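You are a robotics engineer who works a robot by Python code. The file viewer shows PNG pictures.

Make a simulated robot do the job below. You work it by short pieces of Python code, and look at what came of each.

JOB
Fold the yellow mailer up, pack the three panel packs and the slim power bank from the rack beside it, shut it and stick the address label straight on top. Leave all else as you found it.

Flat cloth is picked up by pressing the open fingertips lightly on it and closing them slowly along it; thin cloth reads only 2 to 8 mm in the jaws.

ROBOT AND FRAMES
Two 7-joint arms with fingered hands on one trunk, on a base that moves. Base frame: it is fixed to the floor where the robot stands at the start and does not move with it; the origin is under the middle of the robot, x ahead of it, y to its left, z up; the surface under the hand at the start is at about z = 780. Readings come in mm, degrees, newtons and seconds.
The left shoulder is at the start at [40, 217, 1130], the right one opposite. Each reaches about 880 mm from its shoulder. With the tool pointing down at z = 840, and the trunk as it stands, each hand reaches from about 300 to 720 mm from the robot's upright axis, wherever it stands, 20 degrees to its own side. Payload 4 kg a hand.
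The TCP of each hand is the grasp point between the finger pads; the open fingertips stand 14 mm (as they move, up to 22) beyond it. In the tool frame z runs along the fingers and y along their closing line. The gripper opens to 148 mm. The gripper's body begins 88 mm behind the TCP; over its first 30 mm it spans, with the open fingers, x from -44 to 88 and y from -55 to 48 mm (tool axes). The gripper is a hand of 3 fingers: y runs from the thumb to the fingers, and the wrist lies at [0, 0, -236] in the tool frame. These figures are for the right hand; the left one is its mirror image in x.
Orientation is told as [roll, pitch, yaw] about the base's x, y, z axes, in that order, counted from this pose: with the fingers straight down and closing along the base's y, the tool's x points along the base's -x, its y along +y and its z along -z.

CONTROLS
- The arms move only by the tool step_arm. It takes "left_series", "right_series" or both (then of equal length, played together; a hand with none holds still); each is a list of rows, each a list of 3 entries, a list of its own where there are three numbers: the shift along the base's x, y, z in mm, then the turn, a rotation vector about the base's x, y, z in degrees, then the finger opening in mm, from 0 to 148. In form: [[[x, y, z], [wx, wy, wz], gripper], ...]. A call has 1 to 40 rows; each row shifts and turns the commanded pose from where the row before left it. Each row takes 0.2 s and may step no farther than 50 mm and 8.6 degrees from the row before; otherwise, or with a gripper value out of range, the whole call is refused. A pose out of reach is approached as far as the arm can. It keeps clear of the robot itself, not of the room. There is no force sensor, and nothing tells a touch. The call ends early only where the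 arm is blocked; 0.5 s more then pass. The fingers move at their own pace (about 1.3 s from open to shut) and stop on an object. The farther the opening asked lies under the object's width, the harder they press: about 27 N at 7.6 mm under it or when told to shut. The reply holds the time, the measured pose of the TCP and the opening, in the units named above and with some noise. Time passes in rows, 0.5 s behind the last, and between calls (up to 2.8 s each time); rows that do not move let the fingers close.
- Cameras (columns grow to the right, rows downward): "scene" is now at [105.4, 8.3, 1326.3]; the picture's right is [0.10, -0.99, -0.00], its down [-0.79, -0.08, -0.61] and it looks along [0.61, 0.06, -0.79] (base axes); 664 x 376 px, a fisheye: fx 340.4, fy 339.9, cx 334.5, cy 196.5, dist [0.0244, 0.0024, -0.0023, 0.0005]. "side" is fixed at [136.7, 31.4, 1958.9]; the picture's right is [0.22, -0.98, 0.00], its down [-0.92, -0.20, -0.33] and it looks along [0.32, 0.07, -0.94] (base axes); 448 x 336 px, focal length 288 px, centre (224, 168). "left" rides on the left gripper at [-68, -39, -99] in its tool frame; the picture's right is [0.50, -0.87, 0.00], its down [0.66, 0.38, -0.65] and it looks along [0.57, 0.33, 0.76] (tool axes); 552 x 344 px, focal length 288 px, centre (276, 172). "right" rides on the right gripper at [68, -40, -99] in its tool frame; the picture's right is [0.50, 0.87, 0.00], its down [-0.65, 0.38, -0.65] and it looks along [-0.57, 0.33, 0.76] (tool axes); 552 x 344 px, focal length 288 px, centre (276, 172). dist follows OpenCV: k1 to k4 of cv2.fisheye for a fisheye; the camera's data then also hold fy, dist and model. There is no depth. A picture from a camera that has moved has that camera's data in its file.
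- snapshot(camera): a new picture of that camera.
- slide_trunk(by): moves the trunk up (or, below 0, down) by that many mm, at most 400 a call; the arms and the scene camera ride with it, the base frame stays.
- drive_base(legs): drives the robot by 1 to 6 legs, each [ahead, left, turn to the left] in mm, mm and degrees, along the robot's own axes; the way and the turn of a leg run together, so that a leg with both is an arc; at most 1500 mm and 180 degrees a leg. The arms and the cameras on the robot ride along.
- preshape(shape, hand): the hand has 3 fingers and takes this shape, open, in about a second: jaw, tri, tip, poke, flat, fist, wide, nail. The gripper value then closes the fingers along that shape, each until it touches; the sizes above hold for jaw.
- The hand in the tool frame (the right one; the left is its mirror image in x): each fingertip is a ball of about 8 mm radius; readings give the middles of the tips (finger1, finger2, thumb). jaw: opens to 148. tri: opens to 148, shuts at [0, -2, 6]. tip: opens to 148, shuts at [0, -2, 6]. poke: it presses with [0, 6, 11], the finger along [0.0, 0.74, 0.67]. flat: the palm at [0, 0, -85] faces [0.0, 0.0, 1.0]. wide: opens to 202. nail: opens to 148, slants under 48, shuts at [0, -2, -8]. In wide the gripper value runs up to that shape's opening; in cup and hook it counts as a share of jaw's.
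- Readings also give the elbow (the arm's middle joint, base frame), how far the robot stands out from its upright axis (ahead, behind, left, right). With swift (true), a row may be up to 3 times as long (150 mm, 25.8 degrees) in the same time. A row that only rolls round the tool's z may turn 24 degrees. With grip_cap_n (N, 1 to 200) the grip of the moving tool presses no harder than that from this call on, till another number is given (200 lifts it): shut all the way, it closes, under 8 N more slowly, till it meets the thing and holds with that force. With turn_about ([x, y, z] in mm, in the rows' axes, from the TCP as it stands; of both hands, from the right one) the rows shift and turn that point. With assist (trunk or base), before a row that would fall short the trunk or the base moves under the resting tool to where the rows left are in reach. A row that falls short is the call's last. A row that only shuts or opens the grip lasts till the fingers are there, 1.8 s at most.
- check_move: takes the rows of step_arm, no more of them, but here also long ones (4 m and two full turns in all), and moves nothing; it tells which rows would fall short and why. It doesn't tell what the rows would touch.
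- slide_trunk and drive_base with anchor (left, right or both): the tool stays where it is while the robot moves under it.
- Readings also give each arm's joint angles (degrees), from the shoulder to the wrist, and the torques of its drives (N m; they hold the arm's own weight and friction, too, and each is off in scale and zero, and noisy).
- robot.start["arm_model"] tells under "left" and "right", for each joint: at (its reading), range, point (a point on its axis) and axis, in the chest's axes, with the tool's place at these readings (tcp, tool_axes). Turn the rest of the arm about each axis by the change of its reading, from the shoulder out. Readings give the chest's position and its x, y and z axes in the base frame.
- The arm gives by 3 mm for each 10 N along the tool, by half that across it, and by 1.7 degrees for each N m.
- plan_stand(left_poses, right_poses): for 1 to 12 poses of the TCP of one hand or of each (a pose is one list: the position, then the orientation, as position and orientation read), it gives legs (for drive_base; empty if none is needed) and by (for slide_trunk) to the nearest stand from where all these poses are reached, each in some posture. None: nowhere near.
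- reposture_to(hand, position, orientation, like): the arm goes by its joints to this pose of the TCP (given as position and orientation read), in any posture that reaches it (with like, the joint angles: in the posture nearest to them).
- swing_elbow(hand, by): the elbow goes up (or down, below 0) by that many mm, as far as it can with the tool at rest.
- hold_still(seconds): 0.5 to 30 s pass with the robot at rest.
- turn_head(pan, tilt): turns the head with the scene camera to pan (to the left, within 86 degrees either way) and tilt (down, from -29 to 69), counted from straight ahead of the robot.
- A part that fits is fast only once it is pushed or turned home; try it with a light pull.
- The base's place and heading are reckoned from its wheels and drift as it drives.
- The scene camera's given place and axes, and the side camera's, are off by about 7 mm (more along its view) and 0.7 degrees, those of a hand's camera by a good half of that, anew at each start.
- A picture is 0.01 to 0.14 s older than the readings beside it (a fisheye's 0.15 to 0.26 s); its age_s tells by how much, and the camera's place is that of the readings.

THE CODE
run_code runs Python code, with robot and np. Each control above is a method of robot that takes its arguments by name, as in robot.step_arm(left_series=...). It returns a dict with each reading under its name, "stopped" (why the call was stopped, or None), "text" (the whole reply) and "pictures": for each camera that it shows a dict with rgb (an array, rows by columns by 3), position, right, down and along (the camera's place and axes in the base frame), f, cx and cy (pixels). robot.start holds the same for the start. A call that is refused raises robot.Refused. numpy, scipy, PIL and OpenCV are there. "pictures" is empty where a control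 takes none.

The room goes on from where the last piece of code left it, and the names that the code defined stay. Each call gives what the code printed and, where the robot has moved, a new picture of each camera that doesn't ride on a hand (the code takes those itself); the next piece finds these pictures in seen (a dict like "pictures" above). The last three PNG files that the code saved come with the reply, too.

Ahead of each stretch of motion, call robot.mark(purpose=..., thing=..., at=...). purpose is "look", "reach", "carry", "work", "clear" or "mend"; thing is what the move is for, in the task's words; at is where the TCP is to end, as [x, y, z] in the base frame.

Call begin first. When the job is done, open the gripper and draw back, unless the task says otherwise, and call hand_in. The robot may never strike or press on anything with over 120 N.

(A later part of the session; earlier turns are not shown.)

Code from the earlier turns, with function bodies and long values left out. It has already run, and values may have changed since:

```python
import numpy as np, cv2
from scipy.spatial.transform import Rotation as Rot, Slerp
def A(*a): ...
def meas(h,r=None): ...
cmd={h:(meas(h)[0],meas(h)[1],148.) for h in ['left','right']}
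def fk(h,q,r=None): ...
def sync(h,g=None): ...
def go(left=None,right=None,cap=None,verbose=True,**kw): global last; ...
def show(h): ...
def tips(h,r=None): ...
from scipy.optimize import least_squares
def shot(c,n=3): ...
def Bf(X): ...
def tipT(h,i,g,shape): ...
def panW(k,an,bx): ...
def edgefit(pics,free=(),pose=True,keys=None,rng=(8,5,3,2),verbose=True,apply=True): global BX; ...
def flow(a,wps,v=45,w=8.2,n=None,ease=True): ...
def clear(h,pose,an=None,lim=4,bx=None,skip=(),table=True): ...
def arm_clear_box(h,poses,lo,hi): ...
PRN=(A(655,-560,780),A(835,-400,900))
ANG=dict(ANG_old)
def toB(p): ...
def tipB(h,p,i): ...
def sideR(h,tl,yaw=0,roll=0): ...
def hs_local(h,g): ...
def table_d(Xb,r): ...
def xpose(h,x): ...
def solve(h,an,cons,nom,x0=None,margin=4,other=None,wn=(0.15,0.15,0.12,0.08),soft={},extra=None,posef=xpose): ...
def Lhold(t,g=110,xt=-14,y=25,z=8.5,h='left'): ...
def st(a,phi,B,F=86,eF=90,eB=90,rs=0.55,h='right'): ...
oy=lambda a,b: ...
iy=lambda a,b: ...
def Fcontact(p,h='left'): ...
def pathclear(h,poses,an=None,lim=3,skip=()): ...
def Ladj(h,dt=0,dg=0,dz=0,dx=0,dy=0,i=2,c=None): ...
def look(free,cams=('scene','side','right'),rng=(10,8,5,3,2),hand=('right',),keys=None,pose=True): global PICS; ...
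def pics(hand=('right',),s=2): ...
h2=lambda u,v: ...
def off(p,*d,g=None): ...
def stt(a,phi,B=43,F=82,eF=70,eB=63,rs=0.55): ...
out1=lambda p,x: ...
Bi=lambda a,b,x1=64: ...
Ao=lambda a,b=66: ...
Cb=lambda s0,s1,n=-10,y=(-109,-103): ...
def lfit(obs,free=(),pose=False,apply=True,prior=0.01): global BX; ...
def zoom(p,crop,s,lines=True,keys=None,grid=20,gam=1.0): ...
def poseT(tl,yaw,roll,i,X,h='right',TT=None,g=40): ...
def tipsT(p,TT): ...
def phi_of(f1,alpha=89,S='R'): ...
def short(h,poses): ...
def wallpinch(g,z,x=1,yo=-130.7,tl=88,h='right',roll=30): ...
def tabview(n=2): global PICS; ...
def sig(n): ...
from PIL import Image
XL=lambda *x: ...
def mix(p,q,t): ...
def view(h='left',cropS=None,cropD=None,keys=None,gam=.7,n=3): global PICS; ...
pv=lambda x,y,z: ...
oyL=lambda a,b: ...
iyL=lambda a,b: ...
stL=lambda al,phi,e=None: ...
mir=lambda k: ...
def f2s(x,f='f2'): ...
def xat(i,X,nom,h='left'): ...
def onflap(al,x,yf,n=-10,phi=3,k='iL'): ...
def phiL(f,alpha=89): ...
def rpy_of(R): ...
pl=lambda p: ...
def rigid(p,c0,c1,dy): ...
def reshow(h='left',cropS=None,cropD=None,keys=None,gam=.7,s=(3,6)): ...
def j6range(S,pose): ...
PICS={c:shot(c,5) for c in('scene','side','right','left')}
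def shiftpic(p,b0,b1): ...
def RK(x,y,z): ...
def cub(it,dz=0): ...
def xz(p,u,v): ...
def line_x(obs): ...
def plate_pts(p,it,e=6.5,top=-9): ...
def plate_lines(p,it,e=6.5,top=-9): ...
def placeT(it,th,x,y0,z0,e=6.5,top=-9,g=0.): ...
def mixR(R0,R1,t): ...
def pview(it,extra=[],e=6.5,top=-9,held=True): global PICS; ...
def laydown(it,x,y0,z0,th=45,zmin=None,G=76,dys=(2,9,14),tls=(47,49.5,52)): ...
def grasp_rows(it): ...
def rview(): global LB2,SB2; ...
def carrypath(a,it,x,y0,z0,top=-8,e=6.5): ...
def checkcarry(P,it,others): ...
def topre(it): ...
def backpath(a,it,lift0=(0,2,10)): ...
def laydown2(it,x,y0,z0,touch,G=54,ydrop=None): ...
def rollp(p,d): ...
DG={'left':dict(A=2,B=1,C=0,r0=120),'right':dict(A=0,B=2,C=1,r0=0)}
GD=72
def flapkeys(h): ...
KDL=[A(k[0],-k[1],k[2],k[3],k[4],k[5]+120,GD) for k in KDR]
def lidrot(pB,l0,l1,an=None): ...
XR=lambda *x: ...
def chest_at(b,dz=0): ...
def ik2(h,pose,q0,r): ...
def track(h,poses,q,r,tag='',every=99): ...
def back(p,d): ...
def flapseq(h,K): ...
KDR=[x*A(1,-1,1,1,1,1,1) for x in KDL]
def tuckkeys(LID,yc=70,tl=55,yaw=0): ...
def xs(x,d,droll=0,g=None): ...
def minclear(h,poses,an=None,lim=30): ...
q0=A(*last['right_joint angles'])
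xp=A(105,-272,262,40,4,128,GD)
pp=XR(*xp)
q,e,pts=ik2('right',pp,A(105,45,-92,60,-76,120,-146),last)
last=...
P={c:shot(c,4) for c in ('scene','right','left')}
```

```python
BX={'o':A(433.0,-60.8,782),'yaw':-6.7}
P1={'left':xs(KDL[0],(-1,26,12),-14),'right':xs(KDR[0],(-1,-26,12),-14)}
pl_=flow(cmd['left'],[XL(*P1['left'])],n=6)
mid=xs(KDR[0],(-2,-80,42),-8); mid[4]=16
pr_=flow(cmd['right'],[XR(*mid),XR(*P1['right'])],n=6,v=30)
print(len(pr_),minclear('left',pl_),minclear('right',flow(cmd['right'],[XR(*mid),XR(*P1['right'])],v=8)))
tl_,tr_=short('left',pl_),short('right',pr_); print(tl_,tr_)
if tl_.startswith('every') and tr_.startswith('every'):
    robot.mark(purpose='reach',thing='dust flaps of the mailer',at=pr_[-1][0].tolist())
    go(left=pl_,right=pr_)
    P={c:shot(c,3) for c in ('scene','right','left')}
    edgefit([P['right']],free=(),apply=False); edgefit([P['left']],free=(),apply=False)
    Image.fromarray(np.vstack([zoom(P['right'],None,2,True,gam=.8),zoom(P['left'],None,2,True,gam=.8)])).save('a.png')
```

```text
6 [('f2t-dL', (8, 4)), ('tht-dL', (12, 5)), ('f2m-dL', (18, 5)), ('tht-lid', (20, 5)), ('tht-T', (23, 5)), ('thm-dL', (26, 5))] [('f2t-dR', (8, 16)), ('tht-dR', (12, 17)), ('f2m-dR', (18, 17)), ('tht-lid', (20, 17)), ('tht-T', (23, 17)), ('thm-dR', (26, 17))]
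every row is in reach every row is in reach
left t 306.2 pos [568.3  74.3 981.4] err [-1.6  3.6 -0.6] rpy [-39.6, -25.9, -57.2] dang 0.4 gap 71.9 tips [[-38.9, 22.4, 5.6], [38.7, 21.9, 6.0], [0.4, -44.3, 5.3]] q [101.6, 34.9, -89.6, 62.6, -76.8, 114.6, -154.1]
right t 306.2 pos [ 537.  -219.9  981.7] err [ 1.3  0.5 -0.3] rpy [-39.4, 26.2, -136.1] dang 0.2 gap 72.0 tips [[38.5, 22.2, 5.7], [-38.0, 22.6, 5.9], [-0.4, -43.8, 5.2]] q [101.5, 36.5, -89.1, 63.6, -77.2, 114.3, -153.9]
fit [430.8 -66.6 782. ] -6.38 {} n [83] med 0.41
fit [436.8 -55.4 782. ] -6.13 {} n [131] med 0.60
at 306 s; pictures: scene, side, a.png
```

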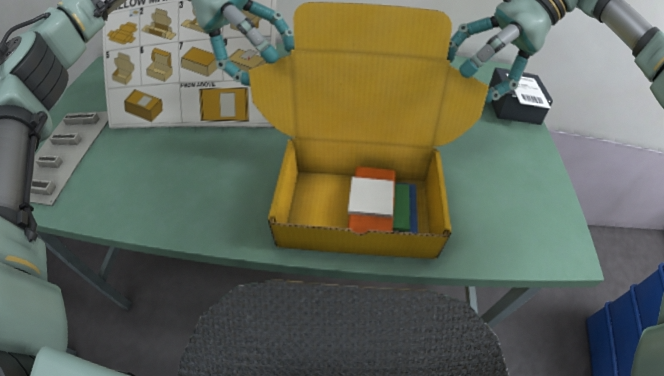

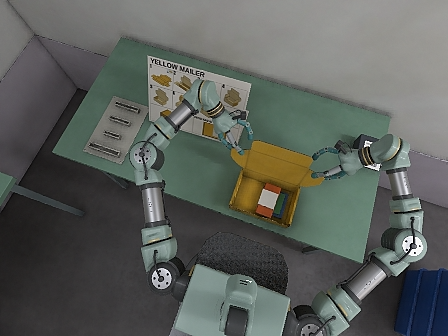

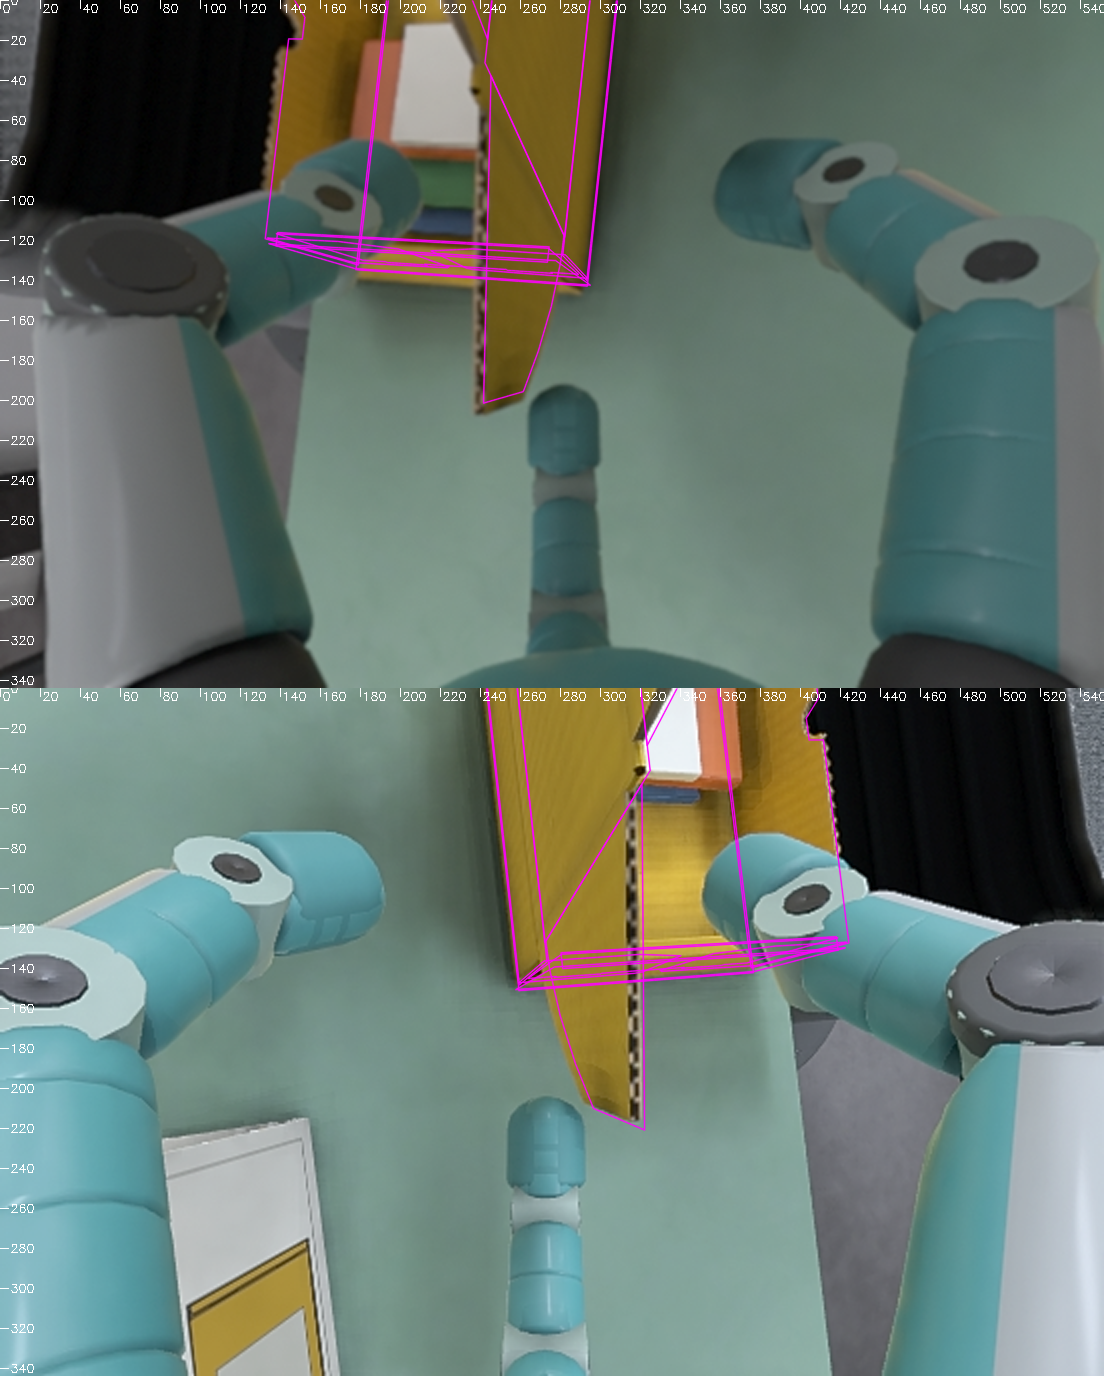

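```python
BX={'o':A(433.2,-62.0,782),'yaw':-6.8}
for h in cmd:
    m=meas(h); cmd[h]=(m[0],cmd[h][1],cmd[h][2])
FL,CL=flapseq('left',KDL); FR,CR=flapseq('right',KDR)
pl_=flow(cmd['left'],[XL(*xs(KDL[0],(0,3,1),-8))]+FL[:3],v=11,w=5)
pr_=flow(cmd['right'],[XR(*xs(KDR[0],(0,-3,1),-8))]+FR[:3],v=11,w=5,n=len(pl_))
tl_,tr_=short('left',pl_),short('right',pr_); print(len(pl_),len(pr_),tl_,tr_)
CS=(220,0,520,270); CD=(215,125,345,235); KS=None
if tl_.startswith('every') and tr_.startswith('every'):
    robot.mark(purpose='work',thing='dust flaps of the mailer',at=pr_[-1][0].tolist())
    go(left=pl_,right=pr_)
    ANG['dL']=ANG['dR']=50
    view('left')
```

```text
11 11 every row is in reach every row is in reach
left t 308.9 pos [552.2  50.2 970.8] err [ 1.2 -1.7 -0.7] rpy [-50.7, -5.2, -19.9] dang 0.7 gap 72.0 tips [[-38.9, 22.4, 5.6], [37.9, 24.6, 6.4], [0.4, -44.3, 5.3]] q [96.0, 43.6, -82.7, 82.0, -69.7, 90.2, -94.9]
right t 308.9 pos [ 519.5 -201.1  971.8] err [-1.4 -0.7  0.3] rpy [-50.7, 5.6, -173.9] dang 0.5 gap 72.0 tips [[38.5, 22.2, 5.7], [-37.9, 23.7, 5.2], [-0.4, -43.8, 5.2]] q [95.9, 46.4, -82.3, 83.8, -70.0, 90.0, -94.8]
left [[146.7, 125.9, 171.5], [72.6, 143.9, 162.4], [94.5, 94.9, 219.6]]
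right [[143.6, -128.3, 172.9], [69.9, -146.6, 164.6], [91.8, -97.7, 220.2]]
at 309 s; pictures: scene, side, a.png, b.png, c.png
```

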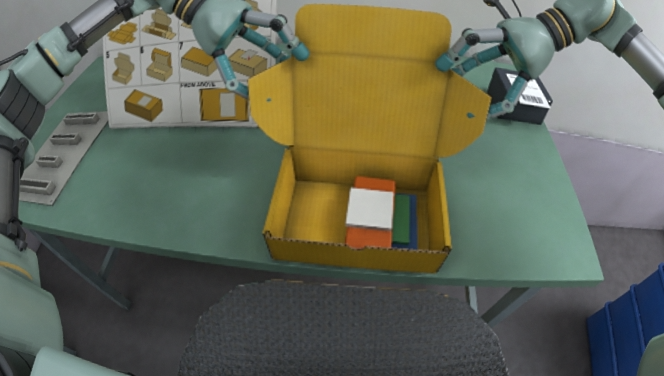

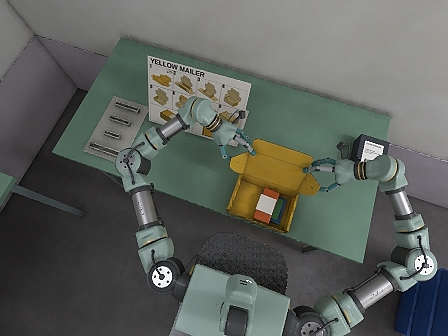

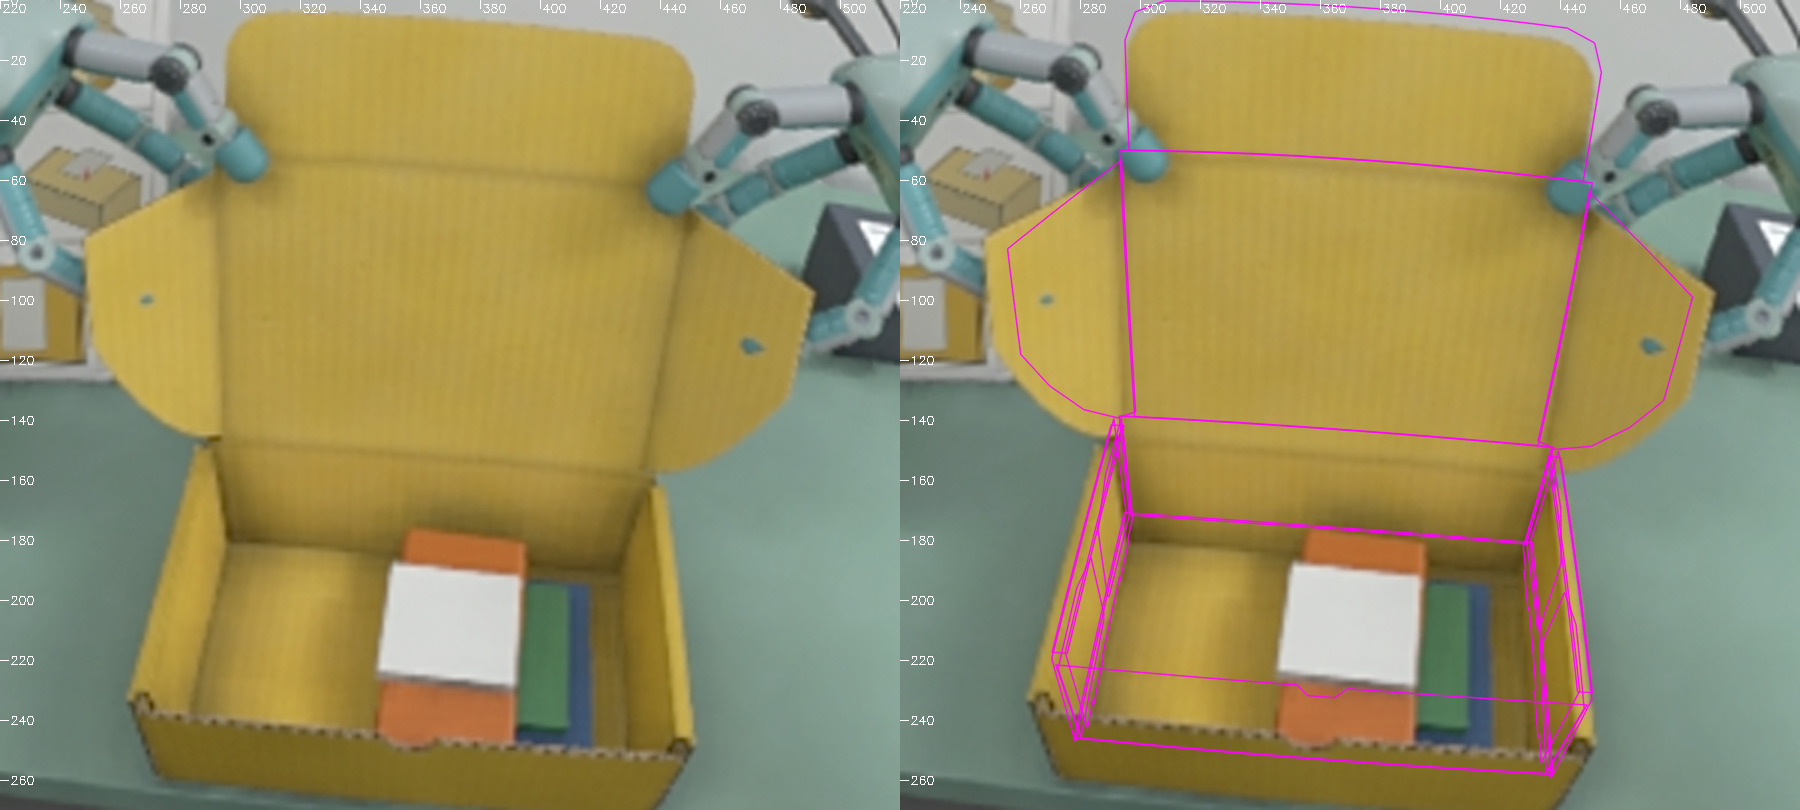

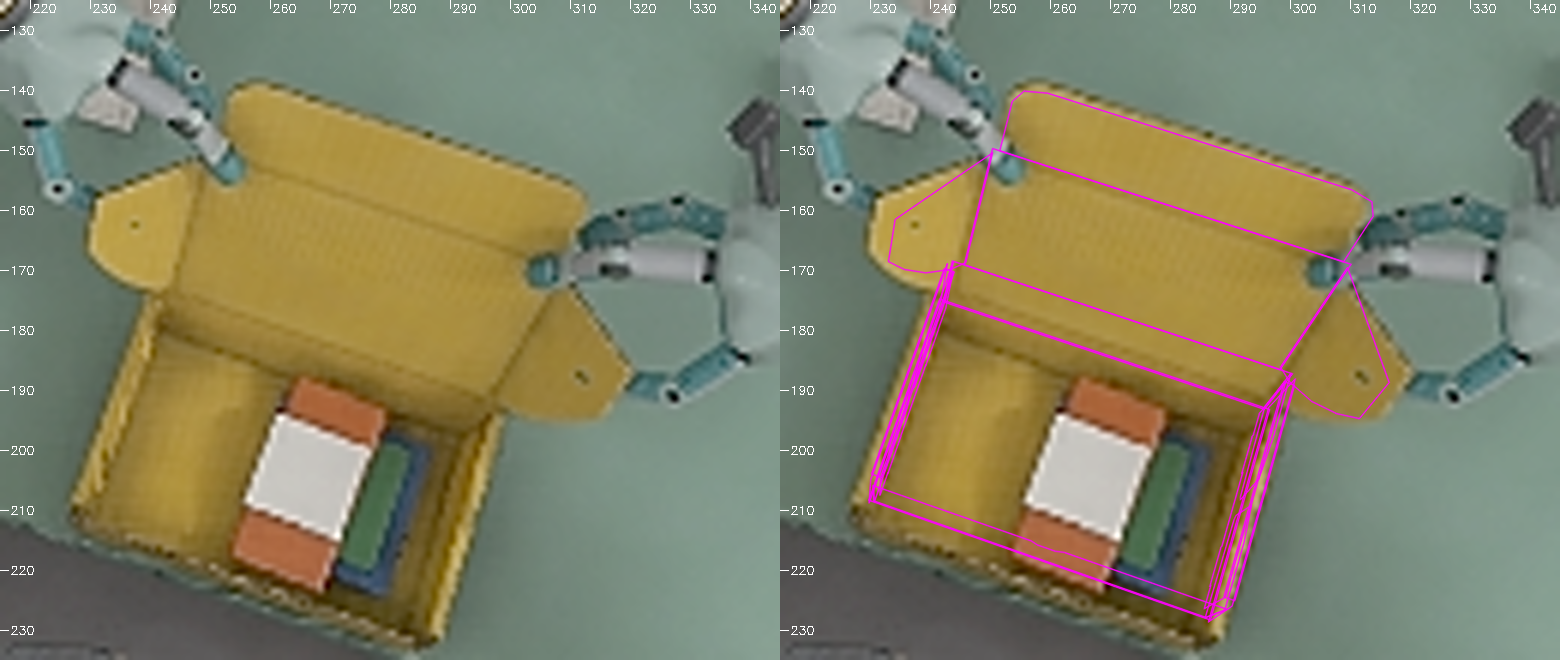

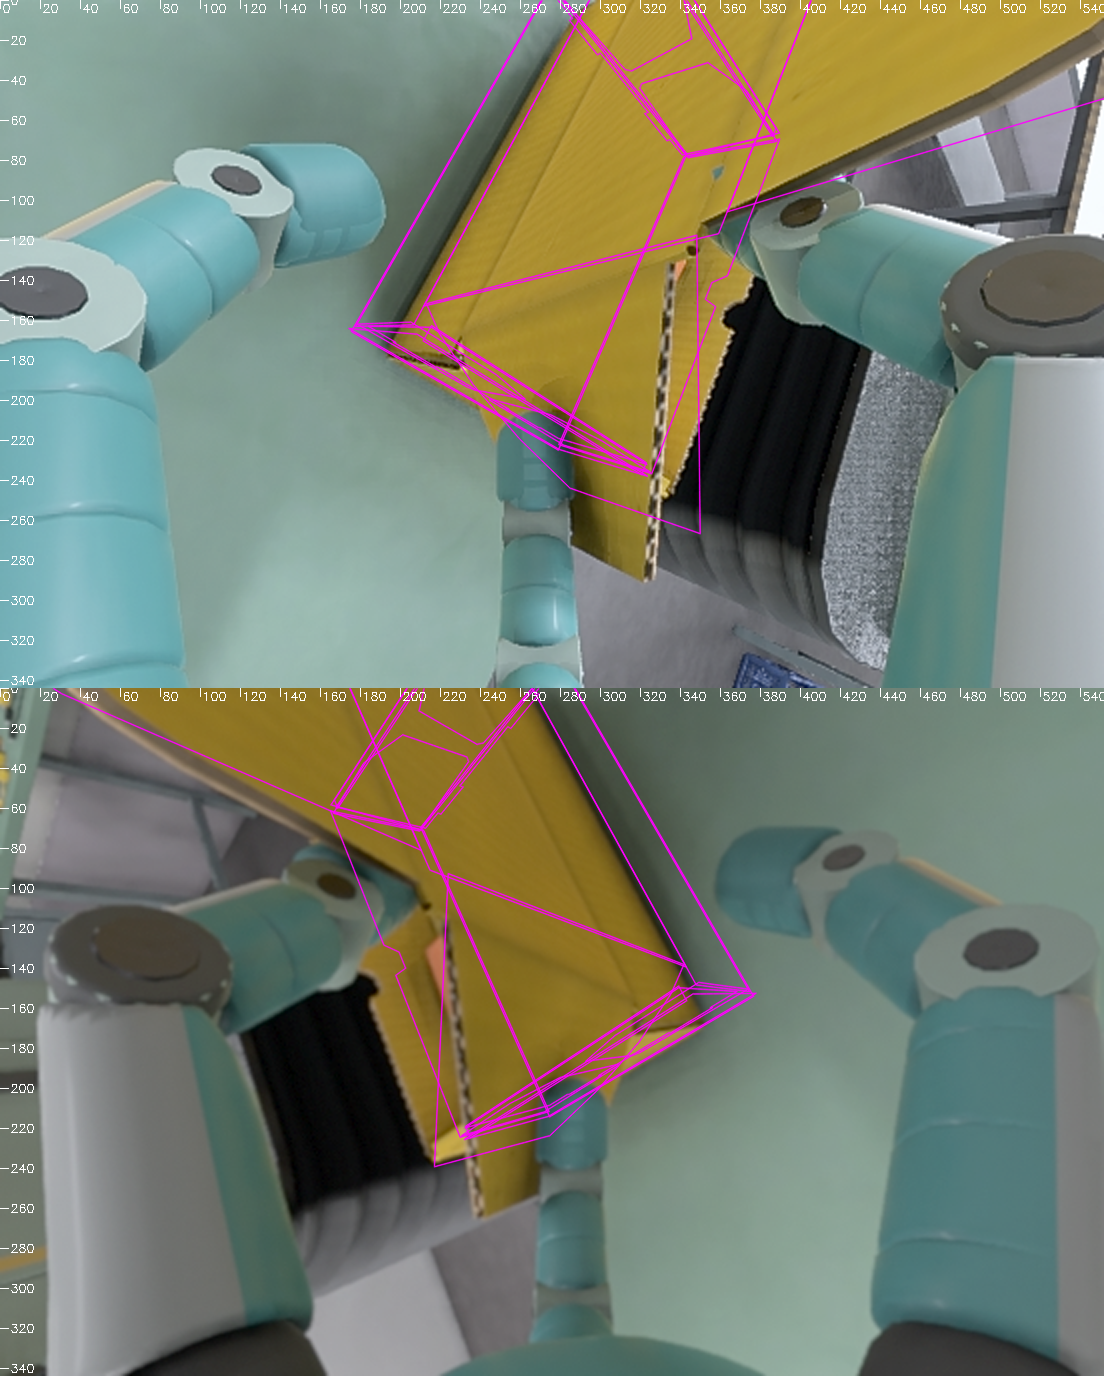

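```python
BXprev=dict(BX)
BX={'o':A(413,-59.5,782),'yaw':-6.8}; ANG.update(lid=-12,dL=33,dR=33)
pics=[PICS['scene'],PICS['left'],PICS['right']]
edgefit(pics,free=('lid','dL','dR'),rng=(8,6,4,3,2))
edgefit(pics,free=('lid','dL','dR','B','F'),rng=(3,2),apply=False)
reshow('left')
for hh in cmd: print(hh,[np.round(Bf(q),1).tolist() for q in tips(hh)])
```

```text
fit [408.5 -58.1 782. ] -6.89 {'lid': np.float64(-13.6), 'dL': np.float64(32.1), 'dR': np.float64(29.3)} n [238, 136, 119] med 1.21
fit [408.7 -58.  782. ] -6.89 {'lid': np.float64(-13.1), 'dL': np.float64(32.1), 'dR': np.float64(30.2), 'B': np.float64(85.7), 'F': np.float64(85.2)} n [239, 135, 120] med 1.19
left [[171.5, 125.2, 171.5], [97.4, 143.1, 162.4], [119.3, 94.1, 219.6]]
right [[168.9, -129.0, 172.9], [95.1, -147.4, 164.6], [116.9, -98.5, 220.2]]
at 309 s; pictures: a.png, b.png, c.png
```

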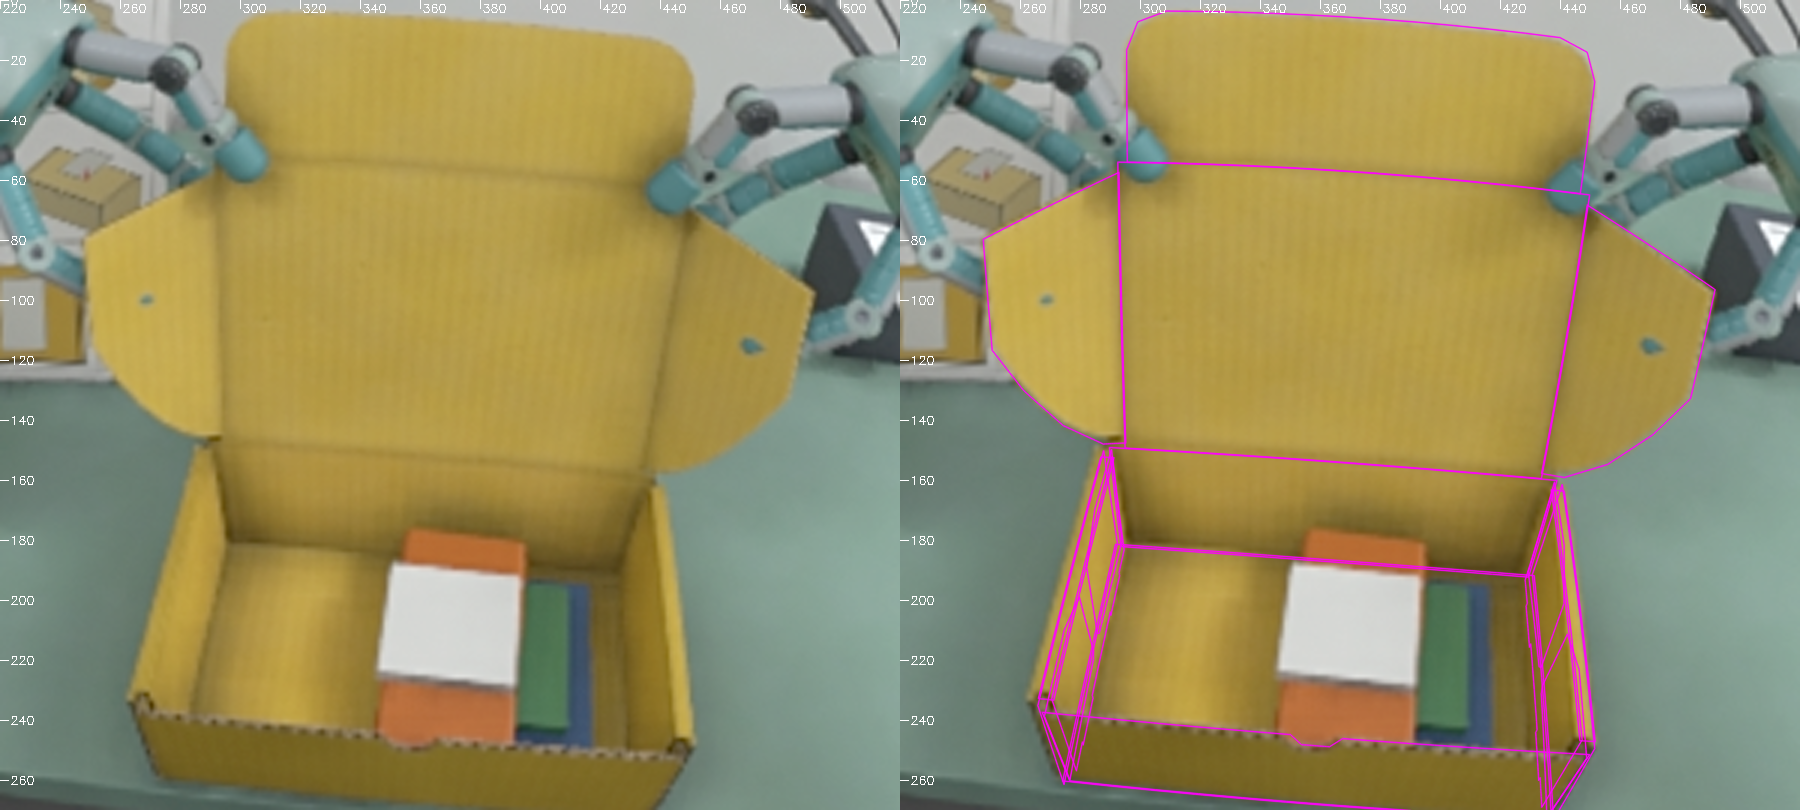

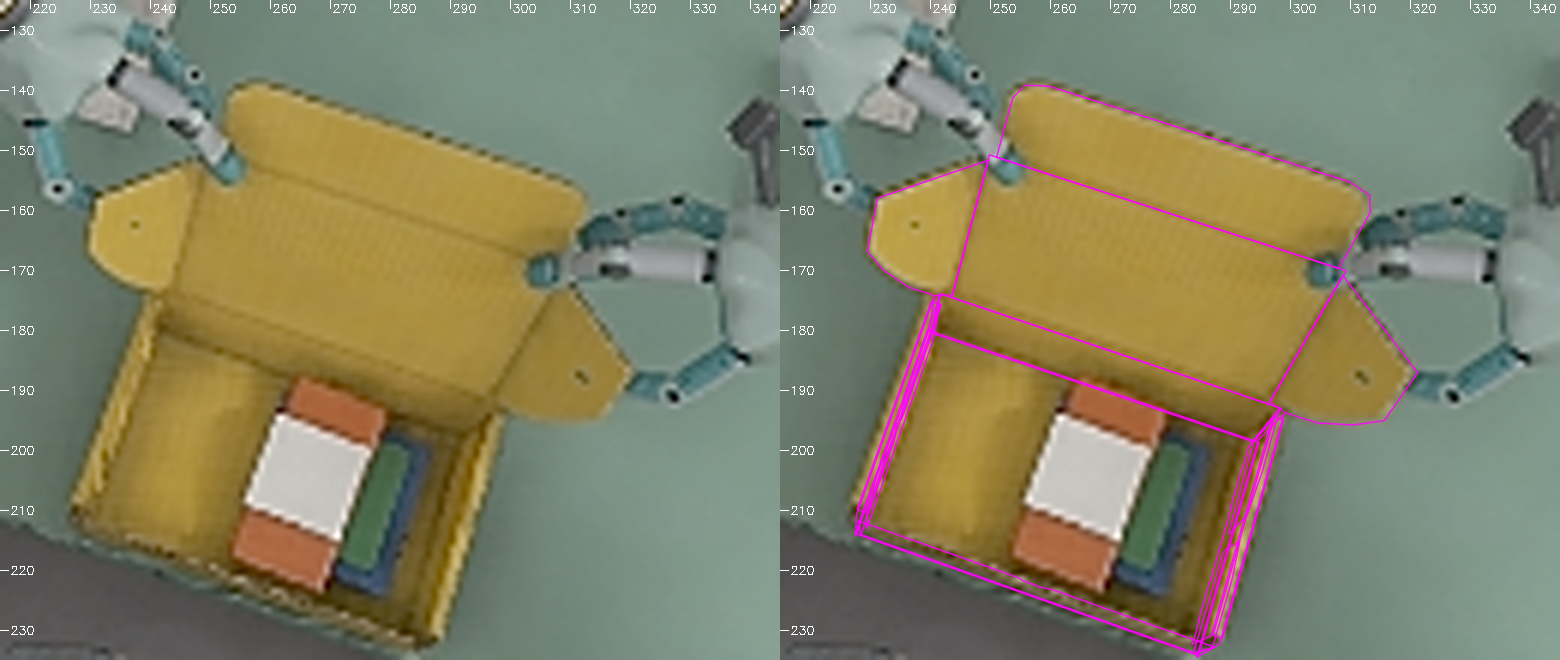

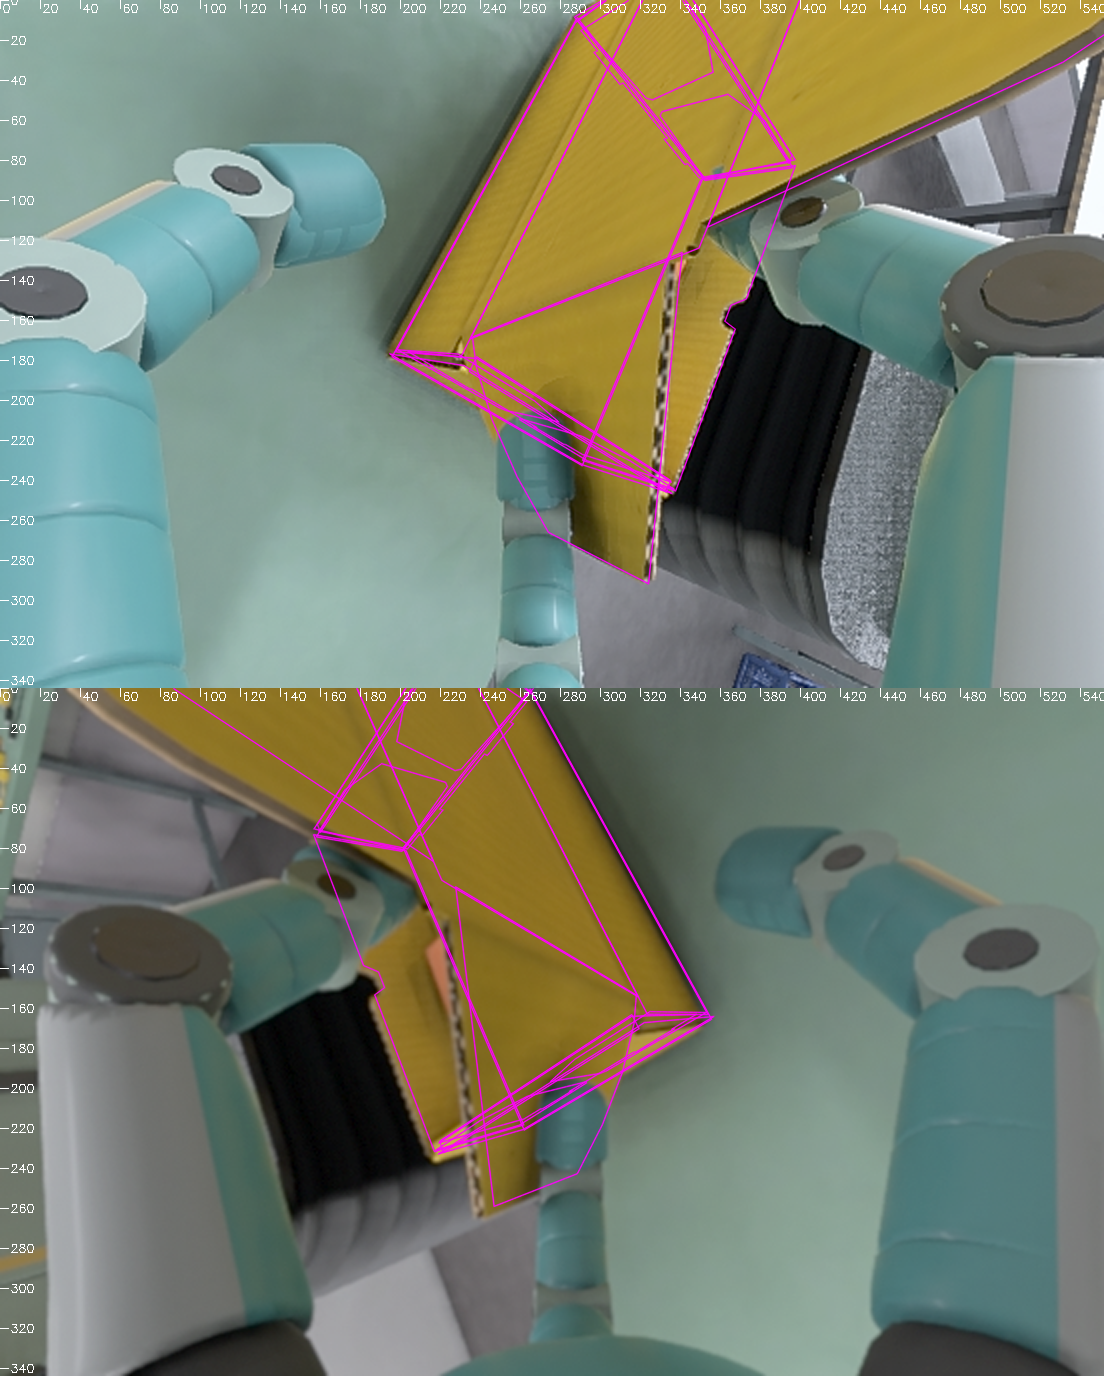

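```python
def onpan(k,X,an=None):
    R,t=panW(k,{**ANG,**(an or {})},BX); return ((X-t)@R).round(1)
def contacts():
    for h,S in (('left','L'),('right','R')):
        T=tips(h); print(h,'B on flap',onpan('d'+S,T[1]),'A on lid',onpan('lid',T[2]),'C on lid',onpan('lid',T[0]))
contacts()
def xof(h,p):
    pB=toB(p); so=least_squares(lambda v:Rot.from_matrix(sideR(h,*v)@pB[1].T).as_rotvec(),A(38,8,140)); return np.r_[pB[0],so.x,p[2]]
for h in cmd: print(h,xof(h,cmd[h]).round(1))
def flapkeys2(h,lid,x0):
    d=DG[h]; sy=1 if h=='left' else -1; S='L' if h=='left' else 'R'; Y=lambda a,b:(sy*(109.5+a),sy*(109.5+b)); out=[]
    for th,cons,nom in (
      (36,[(d['B'],'d'+S,(248,262),Y(47,52),-8.5),(d['A'],'lid',(294,302),Y(-15,-10),8)],(38,10,20)),
      (52,[(d['B'],'d'+S,(246,262),Y(50,54),-8.5),(d['A'],'lid',(294,303),Y(-15,-9),8)],(33,12,22)),
      (72,[(d['B'],'d'+S,(244,260),Y(49,53),-8.5),(d['A'],'lid',(298,312),Y(-16,-7),(9,22))],(24,16,24)),
      (95,[(d['B'],'d'+S,(244,256),Y(47,51),-8.5),(d['C'],'lid',(255,285),Y(-18,-13),-10)],(12,18,14))):
        nm=A(nom[0],nom[1],nom[2]+d['r0']+(-4.8-lid),GD); x0=x0.copy(); x0[3:]=nm
        if th==95: x0[:3]=A(88,sy*108,203)
        x0=solve(h,{'d'+S:th,'lid':lid},cons,nm,x0=x0,margin=3,wn=(.15,.15,.1,3),soft={'T':0},extra=None); out.append(x0)
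    return out
```

```text
left B on flap [240.8 144.5  -8.3] A on lid [302.   94.1   7.7] C on lid [271.9 125.2 -56.5]
right B on flap [ 242.2 -149.9   -6.2] A on lid [301.9 -98.5  10.2] C on lid [ 272.4 -129.   -53.6]
left [128.3 126.3 189.5  38.7   8.  143.   72. ]
right [ 128.7 -127.9  189.5   38.7    8.2  143.    72. ]
at 309 s; pictures: none, as the robot has not moved
```

```python
def flapkeys2(h,lids,x0):
    d=DG[h]; sy=1 if h=='left' else -1; S='L' if h=='left' else 'R'; Y=lambda a,b:(sy*(109.5+a),sy*(109.5+b)); out=[]
    for lid,(th,cons,nom) in zip(lids,(
      (35,[(d['B'],'d'+S,(246,262),Y(48,52),-9.3),(d['A'],'lid',(296,303),Y(-14,-9),9.3)],(38,10,20)),
      (52,[(d['B'],'d'+S,(244,262),Y(50,54),-9.3),(d['A'],'lid',(296,303),Y(-14,-9),9.3)],(33,12,22)),
      (72,[(d['B'],'d'+S,(242,260),Y(49,53),-9.3),(d['A'],'lid',(298,310),Y(-16,-7),(9.3,18))],(24,16,24)),
      (95,[(d['B'],'d'+S,(244,256),Y(47,51),-9.3),(d['C'],'lid',(255,285),Y(-18,-13),-9.8)],(12,18,14)))):
        nm=A(nom[0],nom[1],nom[2]+d['r0']+(-4.8-lid),GD); x0=x0.copy(); x0[3:]=nm
        if th==95: x0[:3]=A(88,sy*108,203)
        x0=solve(h,{'d'+S:th,'lid':lid},cons,nm,x0=x0,margin=2,wn=(.15,.15,.1,3),soft={'T':0}); out.append(x0)
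        p=XL(*x0) if h=='left' else XR(*x0); T=[p[0]+p[1]@tipT(h,i,GD,'jaw') for i in range(3)]; an={'d'+S:th,'lid':lid}
        print('    B',onpan('d'+S,T[1],an),'A',onpan('lid',T[2],an),'C',onpan('lid',T[0],an))
    return out
K2=flapkeys2('left',(-14,-15,-15,-13),xof('left',cmd['left']))
```

```text
{'lid': -14, 'dL': 35} x [127, 135, 191, 43, 12, 149, 72] tips [[167, 136, 171], [92, 153, 170], [119, 101, 219]] cost 1 {'tht-lid': 1, 'tht-T': 1, 'f2t-dL': -1} tab 163
    B [246.  157.2  -9.4] A [301.4 100.9   9.3] C [270.3 136.4 -51.6]
{'lid': -15, 'dL': 52} x [121, 133, 189, 38, 13, 161, 72] tips [[157, 138, 162], [81, 147, 174], [122, 101, 220]] cost 1 {'tht-lid': 1, 'tht-T': 1, 'f2t-dL': -1} tab 156
    B [245.8 159.1  -9.4] A [303.  100.9   9.3] C [259.9 138.4 -42.3]
{'lid': -15, 'dL': 72} x [112, 123, 192, 24, 14, 162, 72] tips [[146, 120, 162], [71, 133, 177], [116, 98, 229]] cost 1 {'f2t-dL': -1} tab 156
    B [245.9 158.3  -9.4] A [309.9  97.7  18. ] C [256.2 120.5 -32.4]
{'lid': -13, 'dL': 95} x [89, 106, 210, 11, 15, 133, 72] tips [[130, 91, 199], [59, 114, 177], [73, 96, 251]] cost 1 {'f1t-lid': -1, 'f2t-dL': -1} tab 166
    B [243.9 161.   -9.4] A [318.4  95.6  59.5] C [285.1  91.2  -9.9]
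at 309 s; pictures: none, as the robot has not moved
```

```python
mir=lambda x:np.array(x,float)*A(1,-1,1,1,1,1,1)
k1=xs(K2[0],(1.5,0.5,0)); k1[3]=41
def both(keys,v=9,w=5,tag='dust flaps of the mailer',run=True,purpose='work'):
    pl_=flow(cmd['left'],[XL(*k) for k in keys],v=v,w=w); pr_=flow(cmd['right'],[XR(*mir(k)) for k in keys],v=v,w=w,n=len(pl_))
    if len(pr_)>len(pl_): pl_=flow(cmd['left'],[XL(*k) for k in keys],v=v,w=w,n=len(pr_))
    tl_,tr_=short('left',pl_),short('right',pr_); print(len(pl_),tl_,tr_)
    if run and tl_.startswith('every') and tr_.startswith('every'):
        robot.mark(purpose=purpose,thing=tag,at=pr_[-1][0].tolist()); return go(left=pl_,right=pr_)
both([k1,K2[1]],v=7,w=4)
ANG.update(dL=50,dR=50,lid=-15)
PICS={c:shot(c,3) for c in('scene','side','right','left')}
edgefit([PICS['scene'],PICS['left'],PICS['right']],free=('lid','dL','dR'),rng=(8,6,4,3,2))
reshow('left'); contacts()
```

```text
5 every row is in reach every row is in reach
left t 310.5 pos [544.8  59.6 971.9] err [ 0.3 -0.3  0.7] rpy [-52.3, 8.6, -13.7] dang 0.6 gap 70.5 tips [[-38.9, 22.4, 5.6], [38.2, 19.6, 5.5], [1.2, -43.8, 6.3]] q [96.3, 43.4, -84.3, 79.4, -67.4, 94.7, -85.5]
right t 310.5 pos [ 510.4 -205.2  970.7] err [-2.1 -0.1 -0.5] rpy [-52.0, -8.2, 179.6] dang 0.3 gap 71.1 tips [[38.5, 22.2, 5.7], [-38.1, 20.3, 6.1], [0.0, -43.3, 6.6]] q [96.3, 46.2, -83.8, 81.7, -67.9, 94.1, -84.4]
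fit [404. -54. 782.] -7.62 {'lid': np.float64(-15.8), 'dL': np.float64(55.4), 'dR': np.float64(51.2)} n [273, 143, 91] med 1.78
left B on flap [249.8 155.2 -10.1] A on lid [304.2  99.3   9. ] C on lid [262.4 136.7 -44.3]
right B on flap [ 248.  -157.5  -12.3] A on lid [ 302.6 -103.6    7.2] C on lid [ 262.  -140.5  -45.4]
at 310 s; pictures: scene, side, a.png, b.png, c.png
```

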